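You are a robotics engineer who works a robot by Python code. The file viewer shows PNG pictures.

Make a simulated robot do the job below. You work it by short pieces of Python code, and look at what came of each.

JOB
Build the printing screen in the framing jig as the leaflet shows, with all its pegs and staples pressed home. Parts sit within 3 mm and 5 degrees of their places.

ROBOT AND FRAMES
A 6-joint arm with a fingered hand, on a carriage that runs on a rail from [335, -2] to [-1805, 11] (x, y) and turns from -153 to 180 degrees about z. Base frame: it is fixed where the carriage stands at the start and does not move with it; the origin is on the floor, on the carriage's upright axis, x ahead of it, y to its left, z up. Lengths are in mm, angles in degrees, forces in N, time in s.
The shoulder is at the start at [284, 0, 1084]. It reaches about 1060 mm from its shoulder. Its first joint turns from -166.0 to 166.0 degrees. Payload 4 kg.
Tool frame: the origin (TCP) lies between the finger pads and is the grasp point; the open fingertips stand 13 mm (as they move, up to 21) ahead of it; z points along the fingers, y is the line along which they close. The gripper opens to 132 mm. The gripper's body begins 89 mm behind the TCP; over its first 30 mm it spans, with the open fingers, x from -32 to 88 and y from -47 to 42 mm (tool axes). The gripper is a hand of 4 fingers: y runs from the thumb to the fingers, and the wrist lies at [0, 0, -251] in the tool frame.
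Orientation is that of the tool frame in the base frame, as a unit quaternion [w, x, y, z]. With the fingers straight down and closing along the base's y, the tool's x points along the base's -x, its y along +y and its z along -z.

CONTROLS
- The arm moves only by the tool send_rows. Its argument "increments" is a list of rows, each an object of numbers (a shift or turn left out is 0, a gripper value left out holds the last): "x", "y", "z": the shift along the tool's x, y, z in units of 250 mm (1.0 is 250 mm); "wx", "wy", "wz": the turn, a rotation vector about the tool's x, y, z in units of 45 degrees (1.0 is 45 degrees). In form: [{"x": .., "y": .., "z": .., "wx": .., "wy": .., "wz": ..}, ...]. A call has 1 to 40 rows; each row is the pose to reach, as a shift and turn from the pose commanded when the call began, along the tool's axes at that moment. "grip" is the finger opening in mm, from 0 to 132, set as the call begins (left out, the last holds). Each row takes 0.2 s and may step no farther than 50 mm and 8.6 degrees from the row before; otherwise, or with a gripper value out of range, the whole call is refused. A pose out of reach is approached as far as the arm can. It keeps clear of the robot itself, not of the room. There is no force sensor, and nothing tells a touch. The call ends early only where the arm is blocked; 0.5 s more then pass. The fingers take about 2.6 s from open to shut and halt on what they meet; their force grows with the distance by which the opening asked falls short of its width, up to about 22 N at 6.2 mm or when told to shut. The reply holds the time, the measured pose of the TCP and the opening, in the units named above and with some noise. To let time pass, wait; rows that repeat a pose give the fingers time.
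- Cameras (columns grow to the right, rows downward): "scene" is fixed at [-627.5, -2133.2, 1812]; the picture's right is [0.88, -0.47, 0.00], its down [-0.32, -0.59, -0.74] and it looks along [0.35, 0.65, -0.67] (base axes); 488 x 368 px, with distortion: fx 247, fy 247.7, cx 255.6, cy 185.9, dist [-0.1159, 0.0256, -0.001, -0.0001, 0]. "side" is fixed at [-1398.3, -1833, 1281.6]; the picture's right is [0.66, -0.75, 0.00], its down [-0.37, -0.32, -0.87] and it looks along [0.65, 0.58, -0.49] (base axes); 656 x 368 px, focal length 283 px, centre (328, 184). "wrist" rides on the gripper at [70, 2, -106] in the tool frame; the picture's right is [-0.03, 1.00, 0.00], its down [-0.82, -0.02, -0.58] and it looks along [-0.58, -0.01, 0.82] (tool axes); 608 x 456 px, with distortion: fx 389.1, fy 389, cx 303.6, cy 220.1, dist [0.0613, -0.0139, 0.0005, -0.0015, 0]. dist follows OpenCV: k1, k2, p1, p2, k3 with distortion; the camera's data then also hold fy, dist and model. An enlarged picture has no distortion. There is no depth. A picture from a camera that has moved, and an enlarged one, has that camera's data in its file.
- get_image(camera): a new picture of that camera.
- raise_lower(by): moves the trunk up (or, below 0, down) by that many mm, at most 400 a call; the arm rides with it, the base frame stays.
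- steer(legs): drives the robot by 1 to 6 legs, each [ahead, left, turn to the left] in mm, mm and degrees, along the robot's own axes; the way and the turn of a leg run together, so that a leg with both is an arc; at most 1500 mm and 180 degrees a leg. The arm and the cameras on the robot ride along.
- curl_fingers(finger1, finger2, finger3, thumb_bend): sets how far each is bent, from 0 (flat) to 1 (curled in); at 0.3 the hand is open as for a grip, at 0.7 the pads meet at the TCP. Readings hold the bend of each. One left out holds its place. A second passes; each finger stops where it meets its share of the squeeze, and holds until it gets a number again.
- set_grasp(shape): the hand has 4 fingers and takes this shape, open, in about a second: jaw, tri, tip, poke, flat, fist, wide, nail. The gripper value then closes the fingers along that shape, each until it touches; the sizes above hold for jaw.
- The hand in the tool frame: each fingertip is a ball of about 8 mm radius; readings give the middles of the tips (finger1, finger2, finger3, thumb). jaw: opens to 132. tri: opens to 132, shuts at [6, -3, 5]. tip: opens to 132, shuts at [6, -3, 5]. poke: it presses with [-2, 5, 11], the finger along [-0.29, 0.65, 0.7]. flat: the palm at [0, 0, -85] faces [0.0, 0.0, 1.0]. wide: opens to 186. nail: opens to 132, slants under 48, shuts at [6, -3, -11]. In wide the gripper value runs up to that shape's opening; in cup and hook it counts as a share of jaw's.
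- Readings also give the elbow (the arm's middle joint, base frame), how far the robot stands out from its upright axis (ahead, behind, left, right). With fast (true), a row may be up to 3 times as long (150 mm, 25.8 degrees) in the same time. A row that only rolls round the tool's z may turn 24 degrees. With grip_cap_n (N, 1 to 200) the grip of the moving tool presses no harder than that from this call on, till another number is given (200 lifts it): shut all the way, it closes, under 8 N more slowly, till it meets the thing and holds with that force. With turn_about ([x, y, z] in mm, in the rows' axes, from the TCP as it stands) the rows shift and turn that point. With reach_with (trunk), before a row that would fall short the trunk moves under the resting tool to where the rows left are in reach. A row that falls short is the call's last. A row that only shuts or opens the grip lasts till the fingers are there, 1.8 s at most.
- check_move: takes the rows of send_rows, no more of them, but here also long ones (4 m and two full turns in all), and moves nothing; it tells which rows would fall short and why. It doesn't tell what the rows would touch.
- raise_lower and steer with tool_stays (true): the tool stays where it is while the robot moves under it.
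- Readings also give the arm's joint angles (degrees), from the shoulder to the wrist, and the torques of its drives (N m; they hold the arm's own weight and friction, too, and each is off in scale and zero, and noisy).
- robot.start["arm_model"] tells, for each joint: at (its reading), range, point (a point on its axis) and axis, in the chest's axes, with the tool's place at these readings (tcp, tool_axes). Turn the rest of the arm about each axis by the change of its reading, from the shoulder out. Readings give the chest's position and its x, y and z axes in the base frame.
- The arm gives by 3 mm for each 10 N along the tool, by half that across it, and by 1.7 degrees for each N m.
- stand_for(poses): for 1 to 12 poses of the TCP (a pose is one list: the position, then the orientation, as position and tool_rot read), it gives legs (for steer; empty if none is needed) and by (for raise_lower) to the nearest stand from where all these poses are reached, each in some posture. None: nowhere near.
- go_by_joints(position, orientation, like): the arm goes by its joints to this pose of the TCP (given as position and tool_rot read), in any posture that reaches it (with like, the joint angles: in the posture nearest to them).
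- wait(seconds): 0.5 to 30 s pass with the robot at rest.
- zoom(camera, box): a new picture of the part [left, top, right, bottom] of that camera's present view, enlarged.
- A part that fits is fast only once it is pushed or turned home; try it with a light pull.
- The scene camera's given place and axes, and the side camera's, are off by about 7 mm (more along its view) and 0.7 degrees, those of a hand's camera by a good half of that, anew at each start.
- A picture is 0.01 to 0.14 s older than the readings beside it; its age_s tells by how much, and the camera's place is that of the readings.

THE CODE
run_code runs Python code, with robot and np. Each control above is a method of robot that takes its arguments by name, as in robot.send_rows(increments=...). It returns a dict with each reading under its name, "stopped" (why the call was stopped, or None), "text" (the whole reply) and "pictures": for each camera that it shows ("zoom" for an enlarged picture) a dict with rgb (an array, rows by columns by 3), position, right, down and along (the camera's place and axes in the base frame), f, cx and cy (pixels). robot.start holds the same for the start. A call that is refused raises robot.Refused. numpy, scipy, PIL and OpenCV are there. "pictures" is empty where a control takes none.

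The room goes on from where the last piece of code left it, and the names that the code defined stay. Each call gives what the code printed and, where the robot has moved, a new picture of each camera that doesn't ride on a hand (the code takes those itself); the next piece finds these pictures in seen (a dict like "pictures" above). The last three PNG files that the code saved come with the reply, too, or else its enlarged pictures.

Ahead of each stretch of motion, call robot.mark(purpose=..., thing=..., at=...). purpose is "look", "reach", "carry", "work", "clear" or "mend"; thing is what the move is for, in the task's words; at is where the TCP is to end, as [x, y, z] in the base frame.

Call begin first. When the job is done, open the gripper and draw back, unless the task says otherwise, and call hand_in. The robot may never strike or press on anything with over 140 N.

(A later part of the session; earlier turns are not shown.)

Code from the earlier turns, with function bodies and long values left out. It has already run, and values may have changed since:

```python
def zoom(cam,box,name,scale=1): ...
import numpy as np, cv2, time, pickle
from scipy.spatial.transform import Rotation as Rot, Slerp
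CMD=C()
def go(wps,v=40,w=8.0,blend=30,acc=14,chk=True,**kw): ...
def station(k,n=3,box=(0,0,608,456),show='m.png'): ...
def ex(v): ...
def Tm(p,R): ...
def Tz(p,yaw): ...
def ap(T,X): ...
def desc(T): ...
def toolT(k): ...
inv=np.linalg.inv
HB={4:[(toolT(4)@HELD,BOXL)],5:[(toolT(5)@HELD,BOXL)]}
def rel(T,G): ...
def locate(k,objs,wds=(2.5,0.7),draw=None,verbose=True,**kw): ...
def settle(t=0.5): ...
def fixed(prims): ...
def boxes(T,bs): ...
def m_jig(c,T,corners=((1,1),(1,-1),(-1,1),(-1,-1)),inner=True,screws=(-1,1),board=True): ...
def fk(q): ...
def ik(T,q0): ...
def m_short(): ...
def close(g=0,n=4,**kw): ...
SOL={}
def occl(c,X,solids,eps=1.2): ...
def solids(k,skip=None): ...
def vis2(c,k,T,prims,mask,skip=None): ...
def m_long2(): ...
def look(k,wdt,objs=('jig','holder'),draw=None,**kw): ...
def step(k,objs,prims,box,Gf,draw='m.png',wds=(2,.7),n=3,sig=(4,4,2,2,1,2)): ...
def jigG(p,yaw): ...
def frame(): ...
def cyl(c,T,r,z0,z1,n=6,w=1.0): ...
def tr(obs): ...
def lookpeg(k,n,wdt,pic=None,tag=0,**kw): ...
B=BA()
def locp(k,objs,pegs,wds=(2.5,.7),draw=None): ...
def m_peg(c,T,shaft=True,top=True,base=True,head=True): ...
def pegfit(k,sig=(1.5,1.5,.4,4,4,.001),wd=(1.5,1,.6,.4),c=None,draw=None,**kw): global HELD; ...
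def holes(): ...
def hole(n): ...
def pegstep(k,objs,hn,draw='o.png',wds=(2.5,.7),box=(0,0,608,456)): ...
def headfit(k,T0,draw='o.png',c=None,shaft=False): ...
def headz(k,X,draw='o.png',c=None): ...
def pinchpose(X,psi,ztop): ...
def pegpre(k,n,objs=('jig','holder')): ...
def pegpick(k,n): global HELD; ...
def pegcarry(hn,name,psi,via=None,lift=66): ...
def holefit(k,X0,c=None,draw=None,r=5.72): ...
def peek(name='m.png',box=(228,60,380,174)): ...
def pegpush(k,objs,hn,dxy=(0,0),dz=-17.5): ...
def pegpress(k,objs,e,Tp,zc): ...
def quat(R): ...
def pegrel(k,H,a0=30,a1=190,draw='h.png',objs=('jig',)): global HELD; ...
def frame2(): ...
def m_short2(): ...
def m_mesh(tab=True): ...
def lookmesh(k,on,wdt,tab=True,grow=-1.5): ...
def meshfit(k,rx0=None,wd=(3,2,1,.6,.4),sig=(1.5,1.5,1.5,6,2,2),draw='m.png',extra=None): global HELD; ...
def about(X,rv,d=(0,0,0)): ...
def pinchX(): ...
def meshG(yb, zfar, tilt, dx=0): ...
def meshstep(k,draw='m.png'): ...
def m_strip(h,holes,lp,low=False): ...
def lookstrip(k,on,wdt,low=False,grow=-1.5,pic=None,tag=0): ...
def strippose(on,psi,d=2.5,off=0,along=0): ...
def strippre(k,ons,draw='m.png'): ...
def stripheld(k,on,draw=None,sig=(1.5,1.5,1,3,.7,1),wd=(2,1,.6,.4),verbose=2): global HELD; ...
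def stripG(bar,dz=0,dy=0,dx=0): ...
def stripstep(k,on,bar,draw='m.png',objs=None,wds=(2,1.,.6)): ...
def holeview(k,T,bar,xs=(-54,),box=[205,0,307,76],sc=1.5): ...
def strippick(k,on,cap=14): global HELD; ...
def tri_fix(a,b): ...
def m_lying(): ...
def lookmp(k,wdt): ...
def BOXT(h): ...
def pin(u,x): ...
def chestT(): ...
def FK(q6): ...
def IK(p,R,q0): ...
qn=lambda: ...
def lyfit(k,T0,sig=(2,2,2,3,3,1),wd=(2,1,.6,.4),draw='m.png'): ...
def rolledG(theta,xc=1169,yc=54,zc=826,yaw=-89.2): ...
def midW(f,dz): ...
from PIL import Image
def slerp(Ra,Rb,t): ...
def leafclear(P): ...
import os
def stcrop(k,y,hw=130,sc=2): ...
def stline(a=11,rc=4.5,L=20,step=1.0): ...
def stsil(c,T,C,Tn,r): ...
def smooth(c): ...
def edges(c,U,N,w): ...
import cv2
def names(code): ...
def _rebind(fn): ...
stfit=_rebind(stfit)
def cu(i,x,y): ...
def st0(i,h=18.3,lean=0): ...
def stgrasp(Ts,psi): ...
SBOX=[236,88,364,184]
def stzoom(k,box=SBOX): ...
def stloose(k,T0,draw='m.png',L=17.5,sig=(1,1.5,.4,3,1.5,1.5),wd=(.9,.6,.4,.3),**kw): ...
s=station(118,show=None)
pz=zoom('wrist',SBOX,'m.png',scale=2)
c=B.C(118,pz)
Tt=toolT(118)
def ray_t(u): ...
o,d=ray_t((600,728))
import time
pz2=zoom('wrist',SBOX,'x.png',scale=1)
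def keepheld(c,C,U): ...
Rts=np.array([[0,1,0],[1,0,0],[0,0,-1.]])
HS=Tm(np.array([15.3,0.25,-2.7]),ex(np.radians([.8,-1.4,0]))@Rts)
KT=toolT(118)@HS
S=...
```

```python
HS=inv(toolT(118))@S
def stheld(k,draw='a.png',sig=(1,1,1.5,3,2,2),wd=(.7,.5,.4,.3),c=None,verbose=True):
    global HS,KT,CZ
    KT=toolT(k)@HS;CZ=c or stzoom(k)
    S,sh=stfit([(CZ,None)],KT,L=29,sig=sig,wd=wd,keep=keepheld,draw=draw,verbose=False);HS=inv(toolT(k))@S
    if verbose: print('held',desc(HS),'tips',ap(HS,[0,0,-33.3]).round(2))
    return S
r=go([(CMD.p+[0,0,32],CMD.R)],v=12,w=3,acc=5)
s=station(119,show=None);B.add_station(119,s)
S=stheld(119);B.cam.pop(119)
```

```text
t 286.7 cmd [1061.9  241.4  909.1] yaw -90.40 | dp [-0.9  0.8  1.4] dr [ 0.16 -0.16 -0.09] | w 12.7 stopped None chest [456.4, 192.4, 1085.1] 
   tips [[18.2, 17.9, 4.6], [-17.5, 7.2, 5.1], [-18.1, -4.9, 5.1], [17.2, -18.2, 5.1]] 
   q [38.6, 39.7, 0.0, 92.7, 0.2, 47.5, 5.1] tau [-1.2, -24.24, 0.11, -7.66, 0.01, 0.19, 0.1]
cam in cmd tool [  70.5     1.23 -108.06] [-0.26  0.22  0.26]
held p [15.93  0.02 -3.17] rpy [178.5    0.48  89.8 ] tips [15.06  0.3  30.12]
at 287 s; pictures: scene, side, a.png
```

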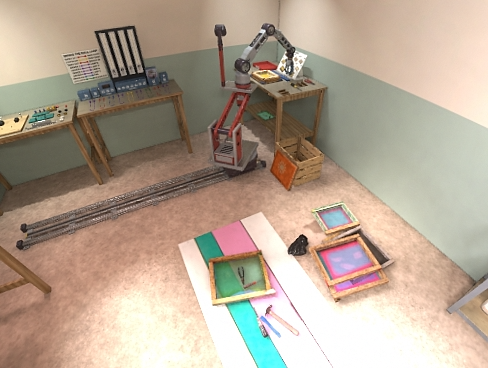

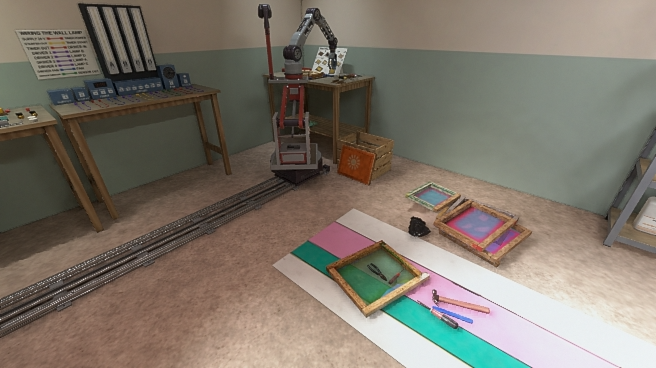

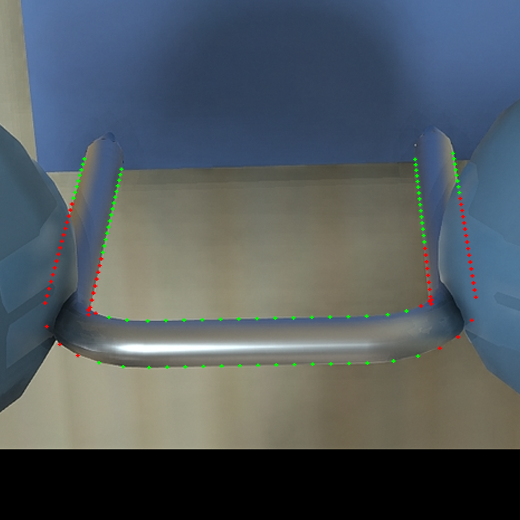

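```python
LS=33.3
BOFF={'UA':(0,-0.14),'UB':(-0.82,-0.07),'TA':(0.8,0),'TB':(-0.27,0.5)}
def stG(on,X,dz,psi,f=0.7):
    T=B.obj[on]['T'];p=ap(T,[X,0,0])+np.r_[f*np.array(BOFF[on]),LS+dz];ya=np.degrees(np.arctan2(T[1,0],T[0,0]));want=psi+90
    ya+=180*np.round((want-ya)/180);return Tz(p,ya)
def ststep(k,on,X,psi,objs,draw='m.png',sd='a.png'):
    s=station(k,show=None);B.add_station(k,s)
    S=stheld(k,draw=None,verbose=False);HB[k]=boxes(S,[((-13,-2,-34),(-9,2,2)),((9,-2,-34),(13,2,2)),((-13,-2,-6),(13,2,2))])
    locate(k,objs,wds=(2,1,.5),draw=draw)
    S=stheld(k,draw=sd);G=stG(on,X,0,psi);O=Tz([0,0,-LS],0);print('tips',rel(S@O,G@O));return S,G
G=stG('UA',0,6,-90);Tt=G@inv(HS);print(desc(G),desc(Tt))
r=go([((CMD.p+Tt[:3,3])/2+[0,0,5],slerp(CMD.R,Tt[:3,:3],.5)),(Tt[:3,3],Tt[:3,:3])],v=28,w=3,acc=8)
S,G=ststep(120,'UA',0,-90,('UA','S2q','jig'))
```

```text
p [867.73 304.62 912.33] rpy [0.   0.   0.18] p [867.68 288.78 908.75] rpy [-179.52   -1.49   89.98]
t 289.4 cmd [867.7 288.8 908.7] yaw -90.01 | dp [-0.7  1.2  0.4] dr [-0.28 -0.08 -0.06] | w 13.7 stopped None chest [456.3, 192.4, 1085.1] 
   tips [[17.9, 19.2, 4.4], [-17.5, 7.2, 5.1], [-18.1, -4.9, 5.1], [17.5, -16.5, 3.3]] 
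   q [30.7, 22.1, 0.0, 127.2, 2.5, 30.8, 10.4] tau [-0.52, -16.48, 0.13, -5.37, 0.08, 0.02, 0.05]
cam in cmd tool [  69.97    1.51 -104.48] [-0.19 -0.33  0.05]
mount [1.89 2.39 1.93] [ 0.8  -0.19 -0.09]
120 -rep [-0.41  0.78  1.17] [-0.    0.01 -0.04] -read [ 0.5  -0.75 -0.5 ]  tool-cmd [-0.18  0.47 -0.15] [-0.34 -0.18 -0.09]
('UA', 120, 0) [(12, -0.0), (12, -0.2), (13, 0.1), (47, -0.1), (12, -0.1), (12, -0.1)]
('S2q', 120, 0) [(13, 0.1), (8, -2.2), (8, 2.4)]
('jig', 120, 0) [(12, 0.1), (12, -0.1)]
held p [15.22  0.91 -2.98] rpy [179.06  -1.51  89.89] tips [14.68  0.03 30.3 ]
tips off [-0.34 -0.07  5.6 ] deg [ 0.22  1.81 -0.14]
at 289 s; pictures: scene, side, m.png, a.png
```

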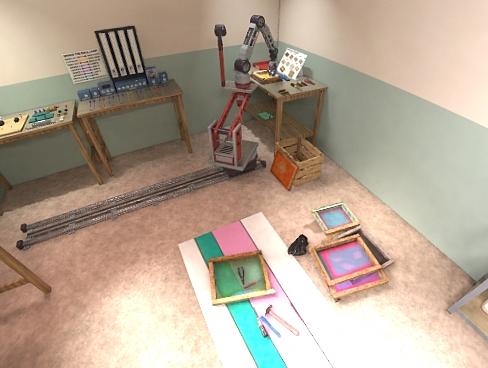

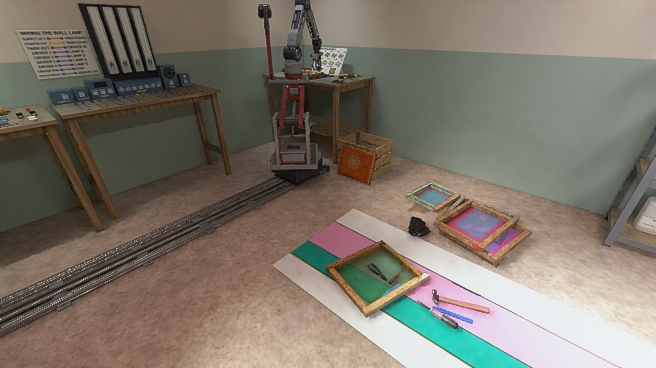

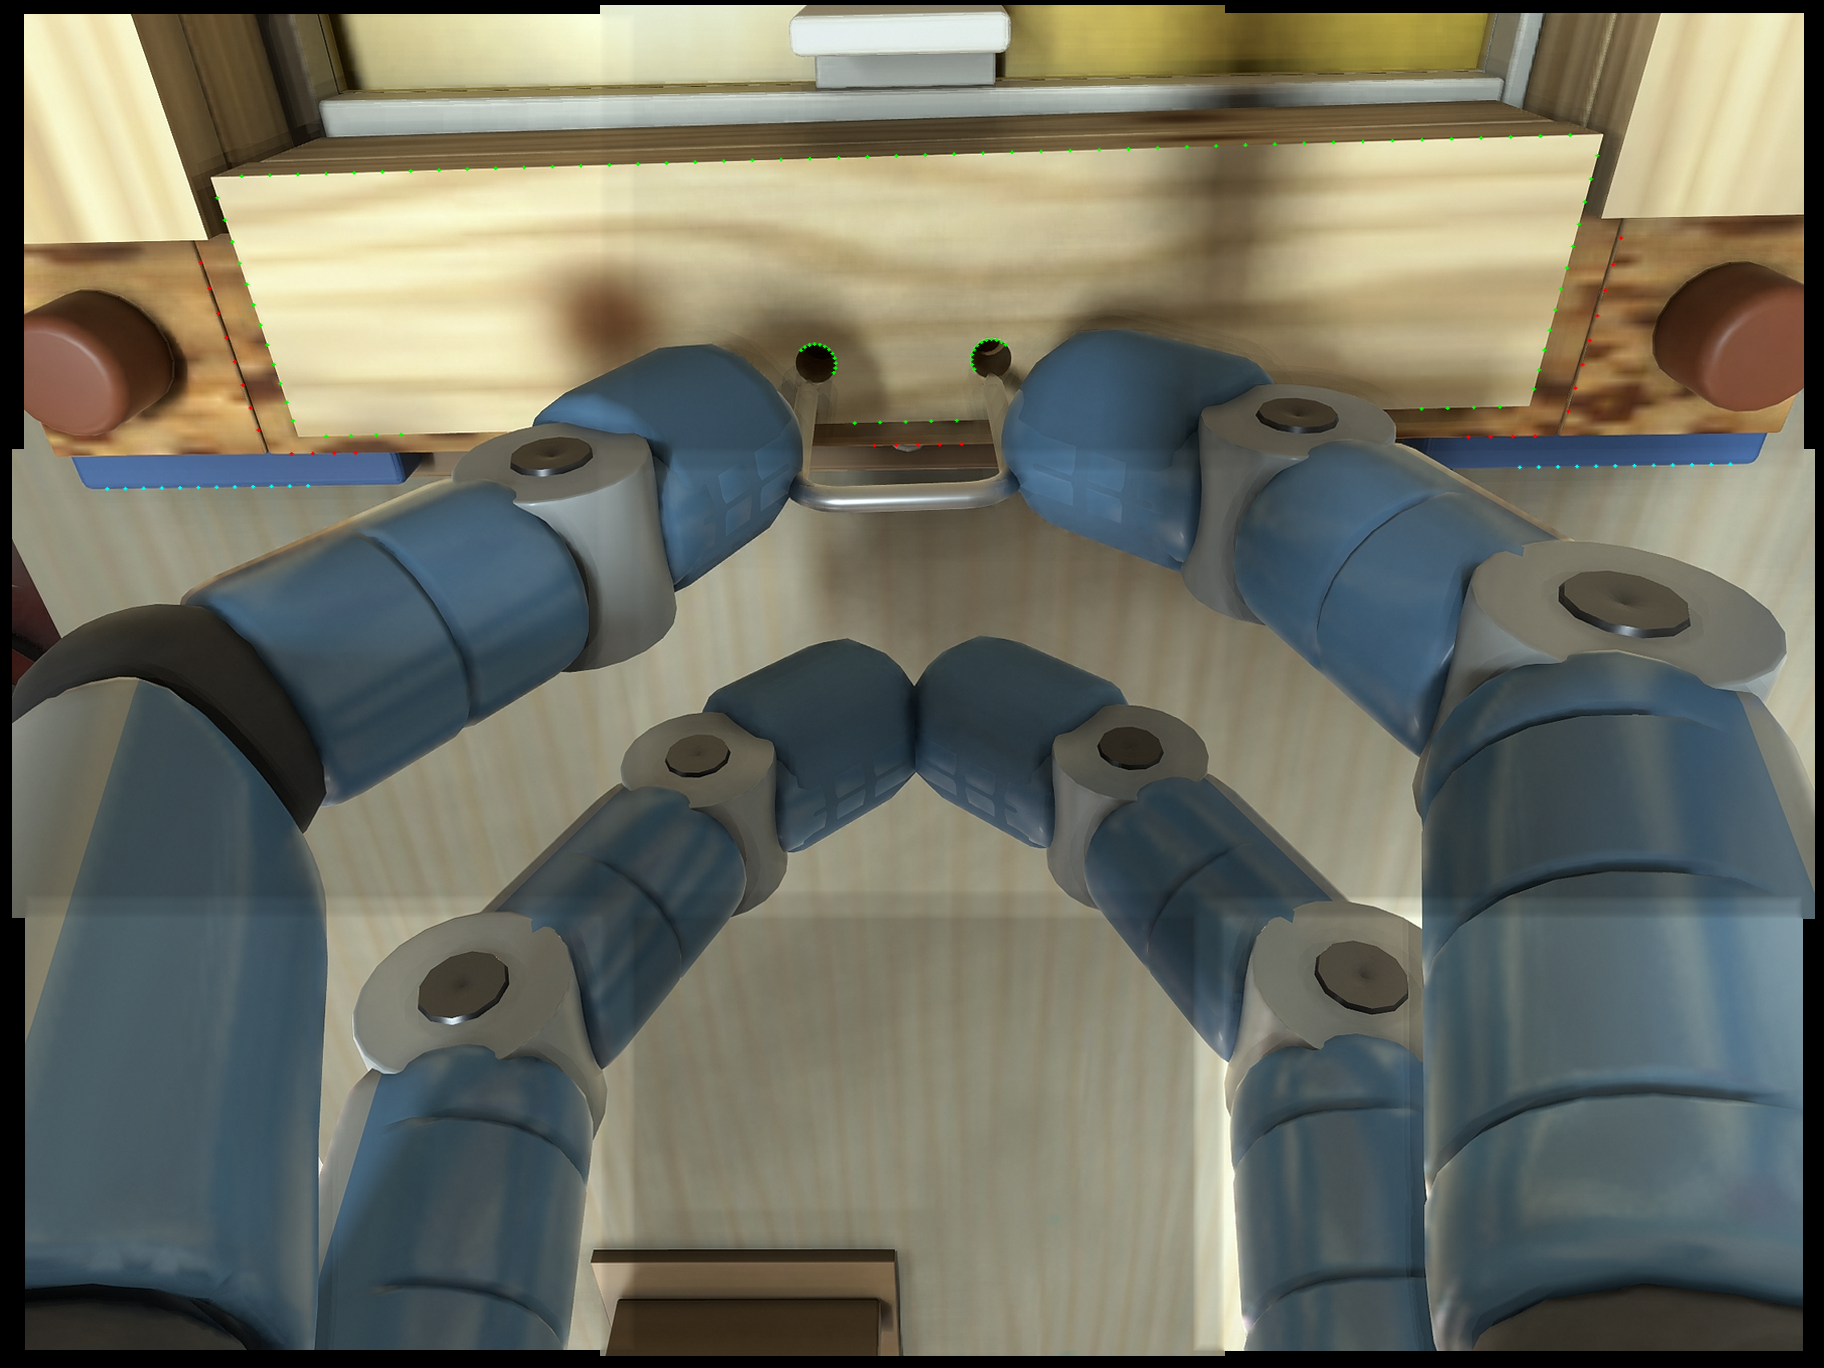

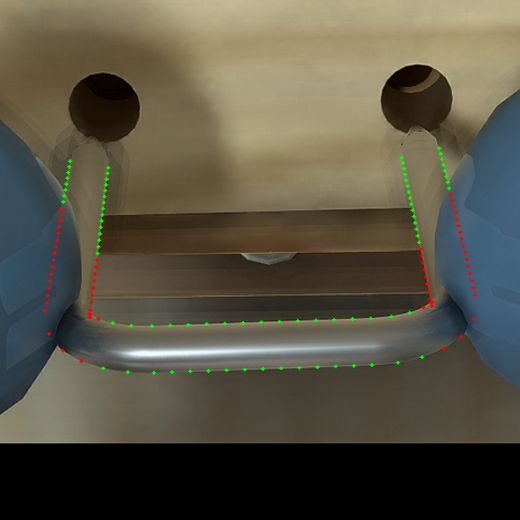

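```python
r=go([(CMD.p+[0.2,0.1,-10],CMD.R)],v=5,w=3,acc=4)
def keepin(depth):
    return lambda c,C,U: keepheld(c,C,U)&(C[:,2]>-LS+depth+1.0)
def stheld(k,draw='a.png',sig=(1,1,1.5,3,2,2),wd=(.7,.5,.4,.3),c=None,verbose=True):
    global HS,KT,CZ
    KT=toolT(k)@HS;CZ=c or stzoom(k);Lv=float(np.clip(KT[2,3]-873.6,8,29))
    S,sh=stfit([(CZ,None)],KT,L=Lv,sig=sig,wd=wd,keep=keepheld,draw=draw,verbose=False);HS=inv(toolT(k))@S
    if verbose: print('held',desc(HS),'tips',ap(HS,[0,0,-33.3]).round(2))
    return S
S,G=ststep(121,'UA',0,-90,('UA','S2q','jig'),draw=None)
```

```text
t 290.3 cmd [867.9 288.9 898.7] yaw -90.01 | dp [-0.6 -0.5  0.2] dr [ 0.13 -0.32  0.01] | w 13.7 stopped None chest [456.4, 192.3, 1085.1] 
   tips [[17.9, 19.2, 4.4], [-17.5, 7.2, 5.1], [-18.1, -4.9, 5.1], [17.5, -16.5, 3.3]] 
   q [31.0, 23.3, 0.0, 127.5, 3.4, 29.1, 9.3] tau [-0.71, -17.22, -0.05, -5.59, 0.07, 0.05, 0.04]
cam in cmd tool [  68.5     1.61 -105.52] [-0.31  0.14  0.09]
mount [1.89 2.37 1.93] [ 0.8  -0.19 -0.09]
121 -rep [-0.05  0.91  0.76] [-0.  0. -0.] -read [ 1.09  0.46 -0.27]  tool-cmd [ 0.51 -0.01 -0.12] [ 0.14 -0.3  -0.1 ]
('UA', 121, 0) [(9, -0.2), (10, 0.1), (47, -0.1), (12, -0.0), (12, -0.0)]
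('S2q', 121, 0) [(5, -0.1), (8, -2.1), (8, 2.7)]
('jig', 121, 0) [(10, 0.1), (10, 0.1)]
held p [15.3   0.93 -3.14] rpy [178.83  -1.55  89.91] tips [14.62  0.03 30.14]
tips off [ 0.64 -0.25 -4.08] deg [ 0.46  1.73 -0.16]
at 290 s; pictures: scene, side, a.png
```

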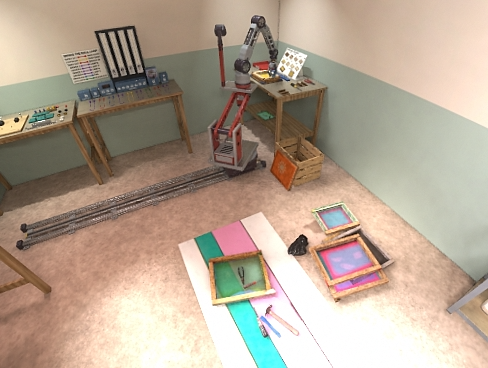

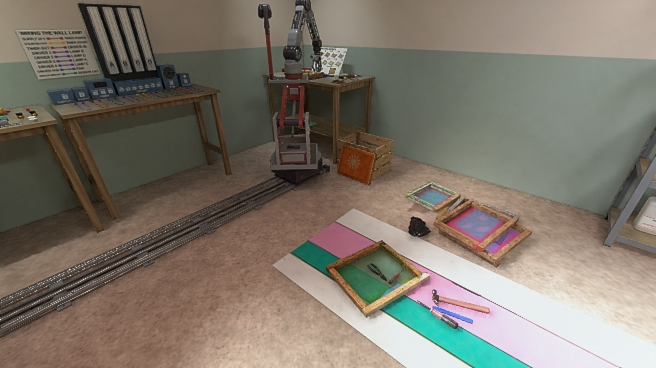

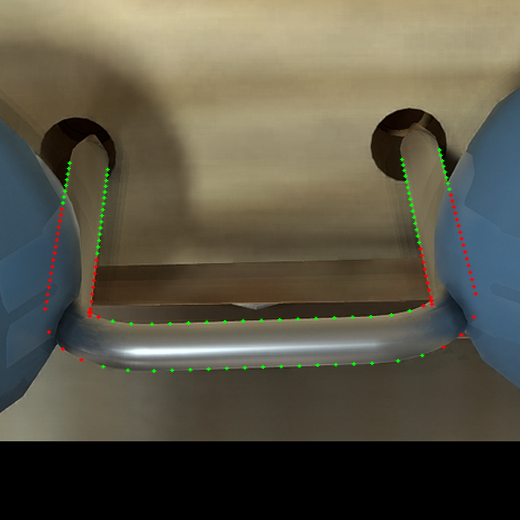

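```python
r=go([(CMD.p+[-0.5,0.2,-3],CMD.R),(CMD.p+[-0.6,0.3,-11],CMD.R)],v=4,w=3,acc=4,blend=1)
S,G=ststep(122,'UA',0,-90,('UA','S2q','jig'),draw=None)
pz=zoom('wrist',SBOX,'m.png',scale=1)
```

```text
t 291.6 cmd [867.3 289.2 887.7] yaw -90.01 | dp [ 0.6 -0.1  0.1] dr [ 0.29 -0.32  0.01] | w 2.8 stopped None chest [456.3, 192.4, 1085.2] 
   tips [[18.6, 13.6, 5.3], [-18.4, 6.9, 5.8], [-18.5, -5.8, 6.1], [18.0, -12.8, 5.5]] 
   q [31.0, 24.6, 0.0, 127.9, 3.6, 27.3, 9.1] tau [-0.85, -17.61, 0.0, -5.15, -0.05, 0.15, 0.09]
cam in cmd tool [  68.41    2.2  -106.03] [-0.38  0.23  0.08]
mount [1.88 2.37 1.93] [ 0.8  -0.19 -0.09]
122 -rep [-0.65  0.88 -0.24] [-0.    0.02 -0.02] -read [-0.02  0.1  -0.78]  tool-cmd [ 0.6   0.03 -0.73] [ 0.22 -0.36 -0.11]
('UA', 122, 0) [(2, -1.2), (47, -0.1), (12, 0.2), (12, -0.3)]
('S2q', 122, 0) [(5, -0.4), (8, -1.6), (8, 3.1)]
('jig', 122, 0) [(10, 0.1), (9, 0.4)]
held p [15.67  4.   -3.25] rpy [-179.12   -4.77   84.69] tips [15.92  1.2  29.93]
tips off [  1.32   1.45 -15.41] deg [2.37 4.86 5.04]
at 292 s; pictures: scene, side, a.png, m.png
```

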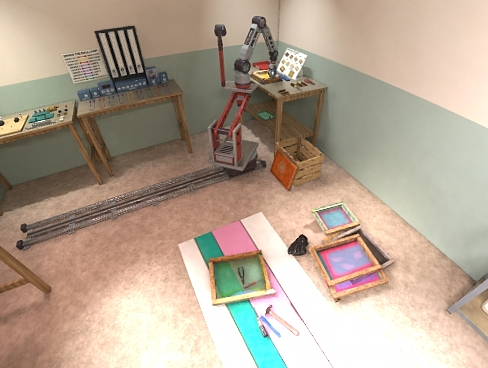

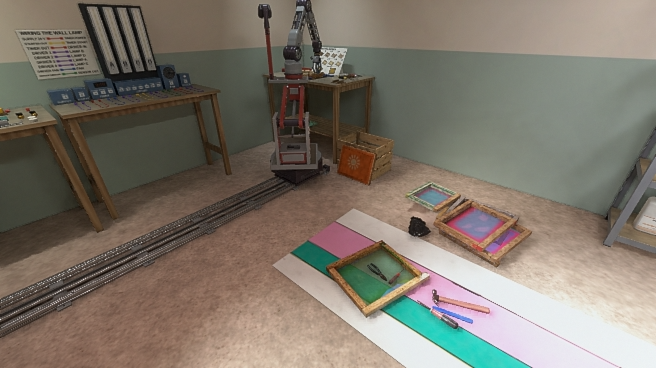

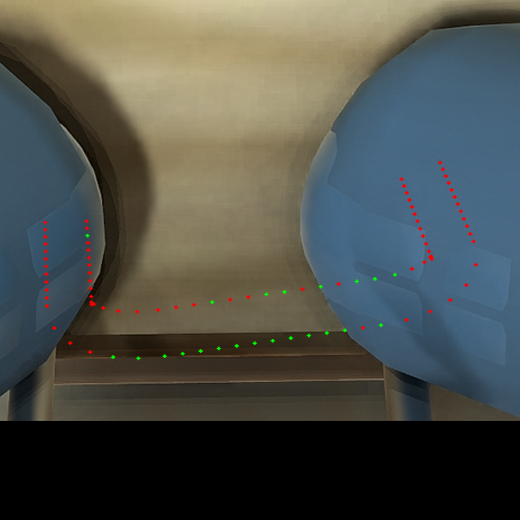

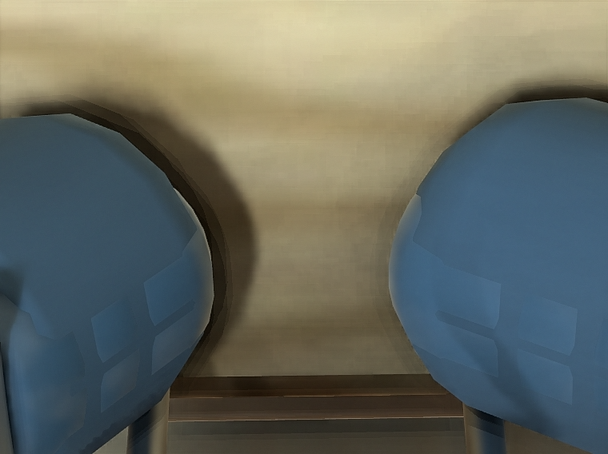

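```python
pz=zoom('wrist',[200,90,400,240],'m.png',scale=2)
Image.fromarray(B.C(122).rgb.astype(np.uint8)).save('a.png')
r0=robot.get_image(camera='wrist');print({k:v for k,v in r0.items() if k not in ('pictures',)})
```

```text
{'stopped': None, 'text': 'taken', 'taken': ''}
at 292 s; pictures: m.png, a.png
```

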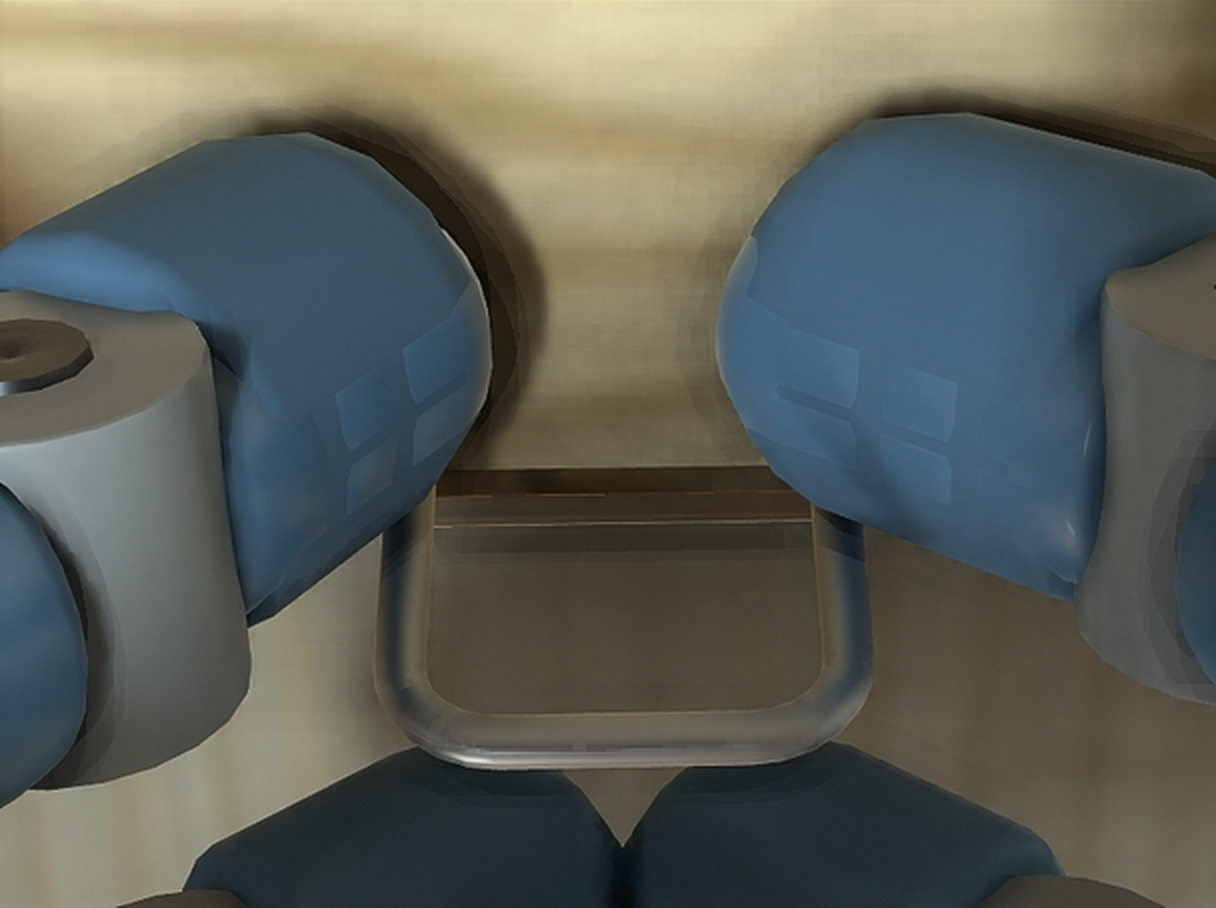

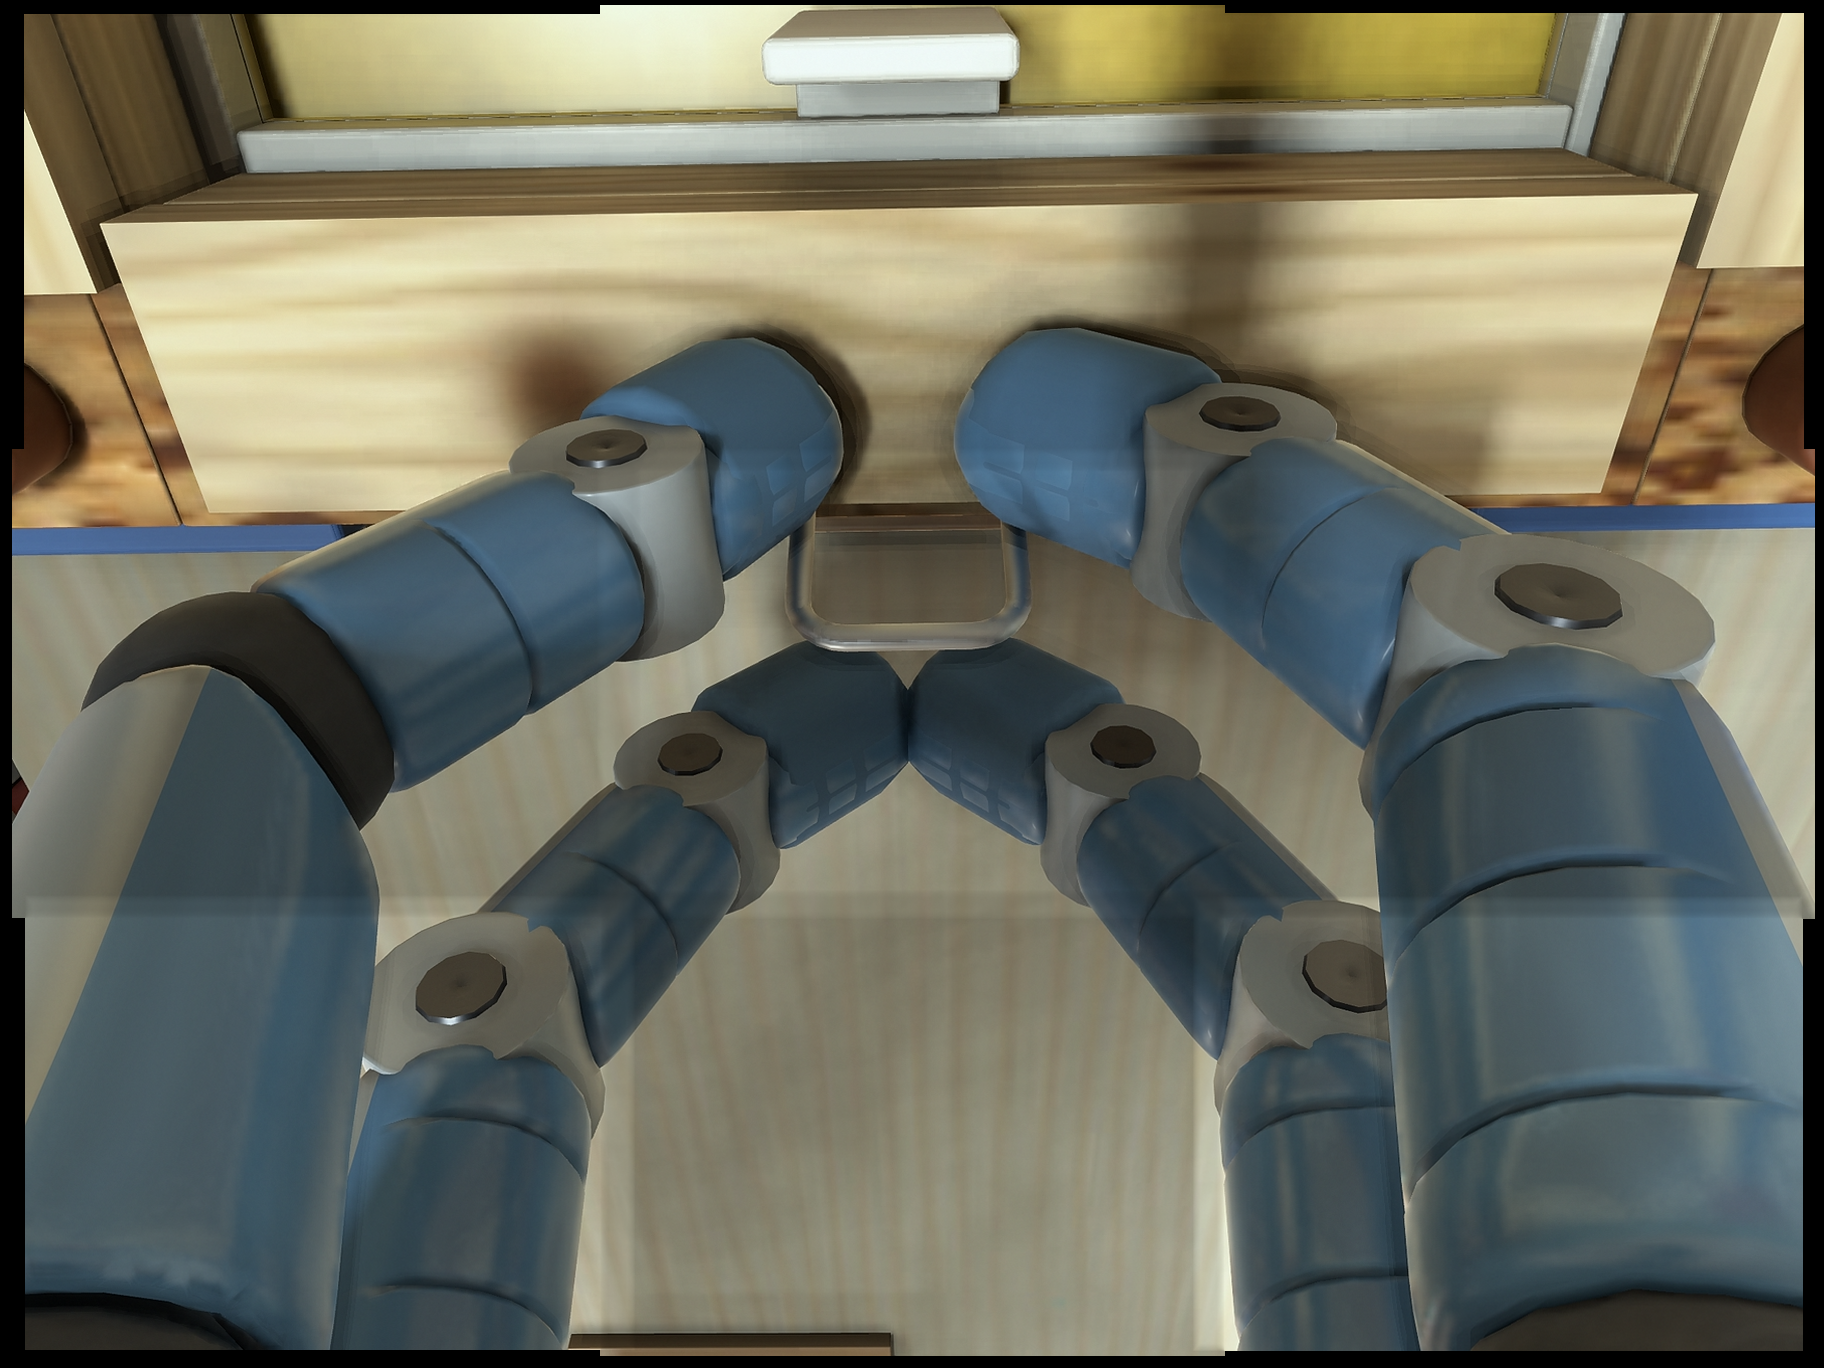

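```python
c=B.C(122,pz);Tt=toolT(122)
def ray_t(u): 
    d=Tt[:3,:3].T@c.rays(np.array([u],float)/2-.25)[0];return ap(inv(Tt),c.p),d
o,d1=ray_t((400,670));o,d2=ray_t((848,662));d1/=d1[2];d2/=d2[2];t=22/np.linalg.norm(d1-d2);a1,a2=o+t*d1,o+t*d2;print(a1,a2,ap(Tt,(a1+a2)/2))
Hc=B.obj['UA']['T'][:3,3];print(Hc,desc(B.obj['UA']['T']))
m=ap(Tt,(a1+a2)/2);u=m-(Hc+[0,-1.1,0]);u/=np.linalg.norm(u);print(np.degrees(np.arccos(u[2])))
R_=np.c_[[1,0,0],np.cross(u,[1,0,0]),u];R_=Rot.from_matrix(R_).as_matrix();S0=Tm(m+5*u,R_)
S,sh=stfit([(c,None)],S0,L=15,sig=(1,3,3,6,2,2),wd=(1,.7,.5,.4,.3),draw='a.png')
print('tips',ap(S,[0,0,-LS]),'at strip top',S[:3,3]-S[:3,2]*(S[2,3]-873)/S[2,2],'in tool',desc(inv(Tt)@S))
```

```text
[ 5.73 -9.97 -6.7 ] [ 5.68 12.03 -6.7 ] [868.93 294.71 893.89]
[867.72 304.66 873.  ] p [867.72 304.66 873.  ] rpy [ 0.   -0.    0.18]
23.155764804839702
p [869.   293.28 898.45] rpy [19.77  0.86 -0.5 ] shape [11.    5.    1.27] n 85 med 0.037 sd [0.03 0.12 0.08 0.67 0.15 0.18]
tips [868.63 304.54 867.11] at strip top [868.7  302.42 873.  ] in tool p [  4.41   1.09 -11.3 ] rpy [-161.95   -0.72   90.4 ]
at 292 s; pictures: a.png
```

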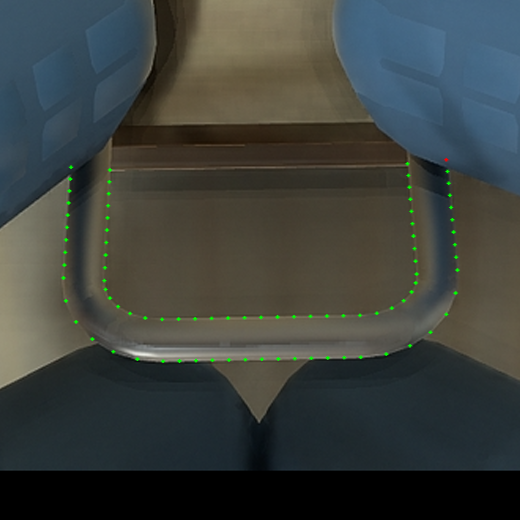

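```python
out=[]
for k in (120,121):
    c=B.C(k);Tu=B.obj['UA']['T'];Tb=B.obj['S2q']['T']
    for X in (-11,11):
        u=c.proj(ap(Tu,np.array([[X,0,0.]])))[0,:2];sc=8;M=np.array([[sc,0,260-sc*u[0]],[0,sc,260-sc*u[1]]])
        im=cv2.warpAffine((255*(c.rgb/255.)**0.55).astype(np.uint8),M,(520,520),flags=cv2.INTER_CUBIC)
        th=np.linspace(0,2*np.pi,25)[:-1]
        for T_,z,rr,col in ((Tu,0,2.45,(0,255,0)),(Tu,-9,2.45,(255,0,0)),(Tb,0,1.87,(0,255,255))):
            for q in c.proj(ap(T_,np.c_[X+rr*np.cos(th),rr*np.sin(th),z+0*th]))[:,:2]:
                q=(M@np.r_[q,1])*16;cv2.circle(im,(int(q[0]),int(q[1])),28,col,-1,cv2.LINE_AA,4)
        out.append(im)
Image.fromarray(np.vstack([np.hstack(out[:2]),np.hstack(out[2:])])).save('m.png')
print(desc(B.obj['S2q']['T']))
```

```text
p [867.73 304.52 863.82] rpy [-0.    0.01 -0.47]
at 292 s; pictures: m.png
```

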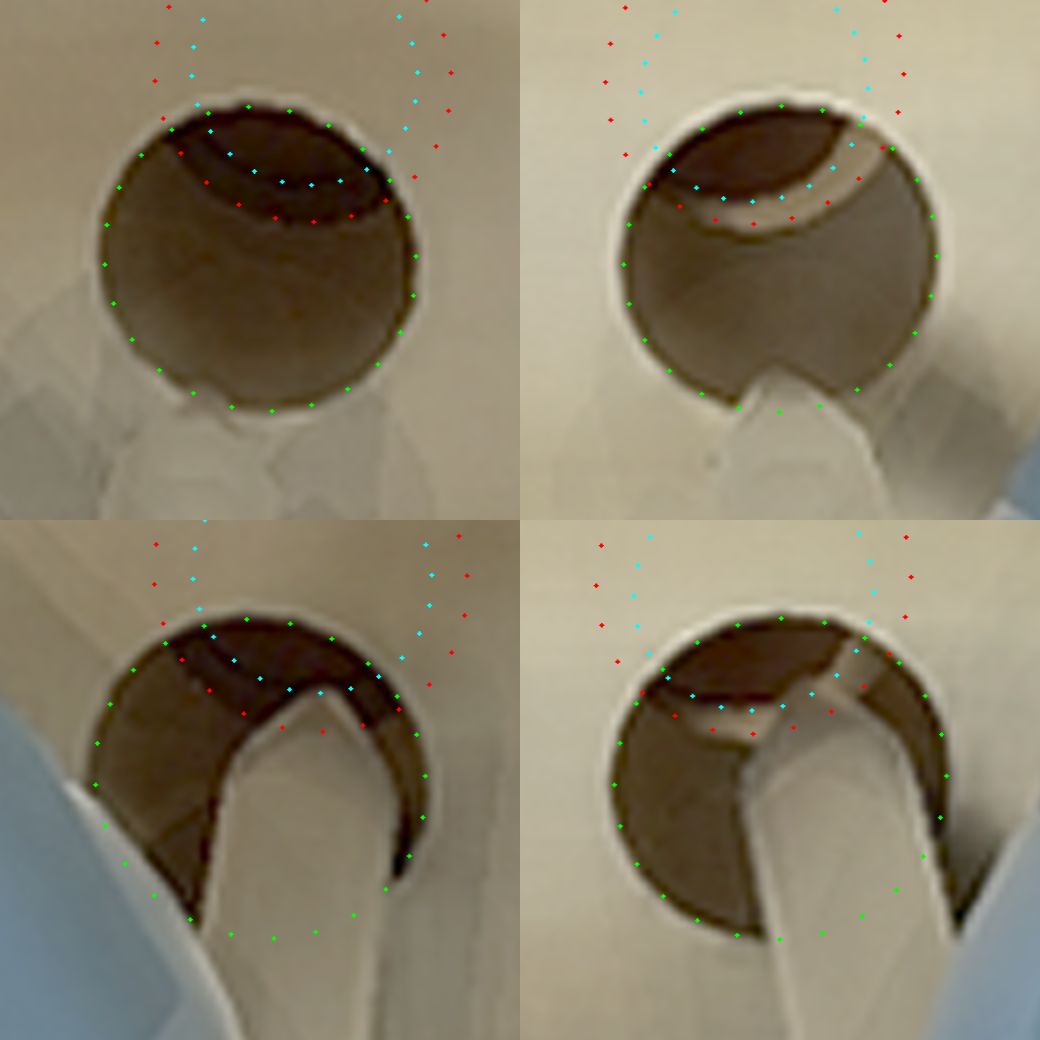

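```python
for key in [e for e in B.eo if e[1]==122]: B.eo.pop(key)
robot.mark(purpose="mend",thing="staple 1",at=[float(x) for x in np.round(CMD.p)])
r=close(30,n=2)
s=station(123,show=None);B.add_station(123,s)
B.obj['UA2']=dict(T=B.obj['UA']['T'].copy(),lev=('bartop',21.2,0.4));SOL['UA']=(BOXT(79.5),105,121);SOL['UA2']=(BOXT(79.5),122,1e9)
HB[123]=boxes(S,[((-13,-2,-34),(-9,2,2)),((9,-2,-34),(13,2,2)),((-13,-2,-6),(13,2,2))])
locate(123,('UA2','S2q','jig','TA','TB'),wds=(3,2,1,.5),draw='a.png');print(desc(B.obj['UA2']['T']))
pz=zoom('wrist',[200,90,400,240],'m.png',scale=2)
```

```text
t 292.6 cmd [867.3 289.2 887.7] yaw -90.01 | dp [ 0.6 -0.2  0.1] dr [ 0.13 -0.32  0.01] | w 31.2 stopped None chest [456.3, 192.4, 1085.1] 
   tips [[18.3, 24.5, 4.7], [-17.8, 23.1, 4.2], [-18.2, -22.9, 5.6], [18.0, -22.8, 4.1]] 
   q [31.0, 24.6, 0.0, 127.9, 3.6, 27.3, 9.1] tau [-0.84, -17.13, -0.03, -5.19, 0.0, 0.07, 0.09]
cam in cmd tool [  68.31    2.2  -106.03] [-0.38  0.22  0.09]
mount [1.88 2.37 1.93] [ 0.8  -0.19 -0.09]
123 -rep [-0.66  0.79 -0.37] [0.01 0.02 0.01] -read [-0.02  0.02 -0.91]  tool-cmd [ 0.6  -0.15 -0.86] [ 0.23 -0.35 -0.09]
('UA2', 123, 0) [(6, -0.2), (15, -0.4), (6, -0.1), (47, -0.0), (12, -0.0), (12, -0.1)]
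('S2q', 123, 0) [(8, -0.3), (8, -2.2), (8, 3.0)]
('jig', 123, 0) [(5, 0.4), (5, 0.0), (11, -1.0)]
('TA', 123, 0) [(5, -0.1), (3, 0.3)]
('TB', 123, 0) [(6, -0.1), (4, 0.2)]
p [867.66 303.59 872.93] rpy [ 0.   -0.   -0.47]
at 293 s; pictures: scene, side, a.png, m.png
```

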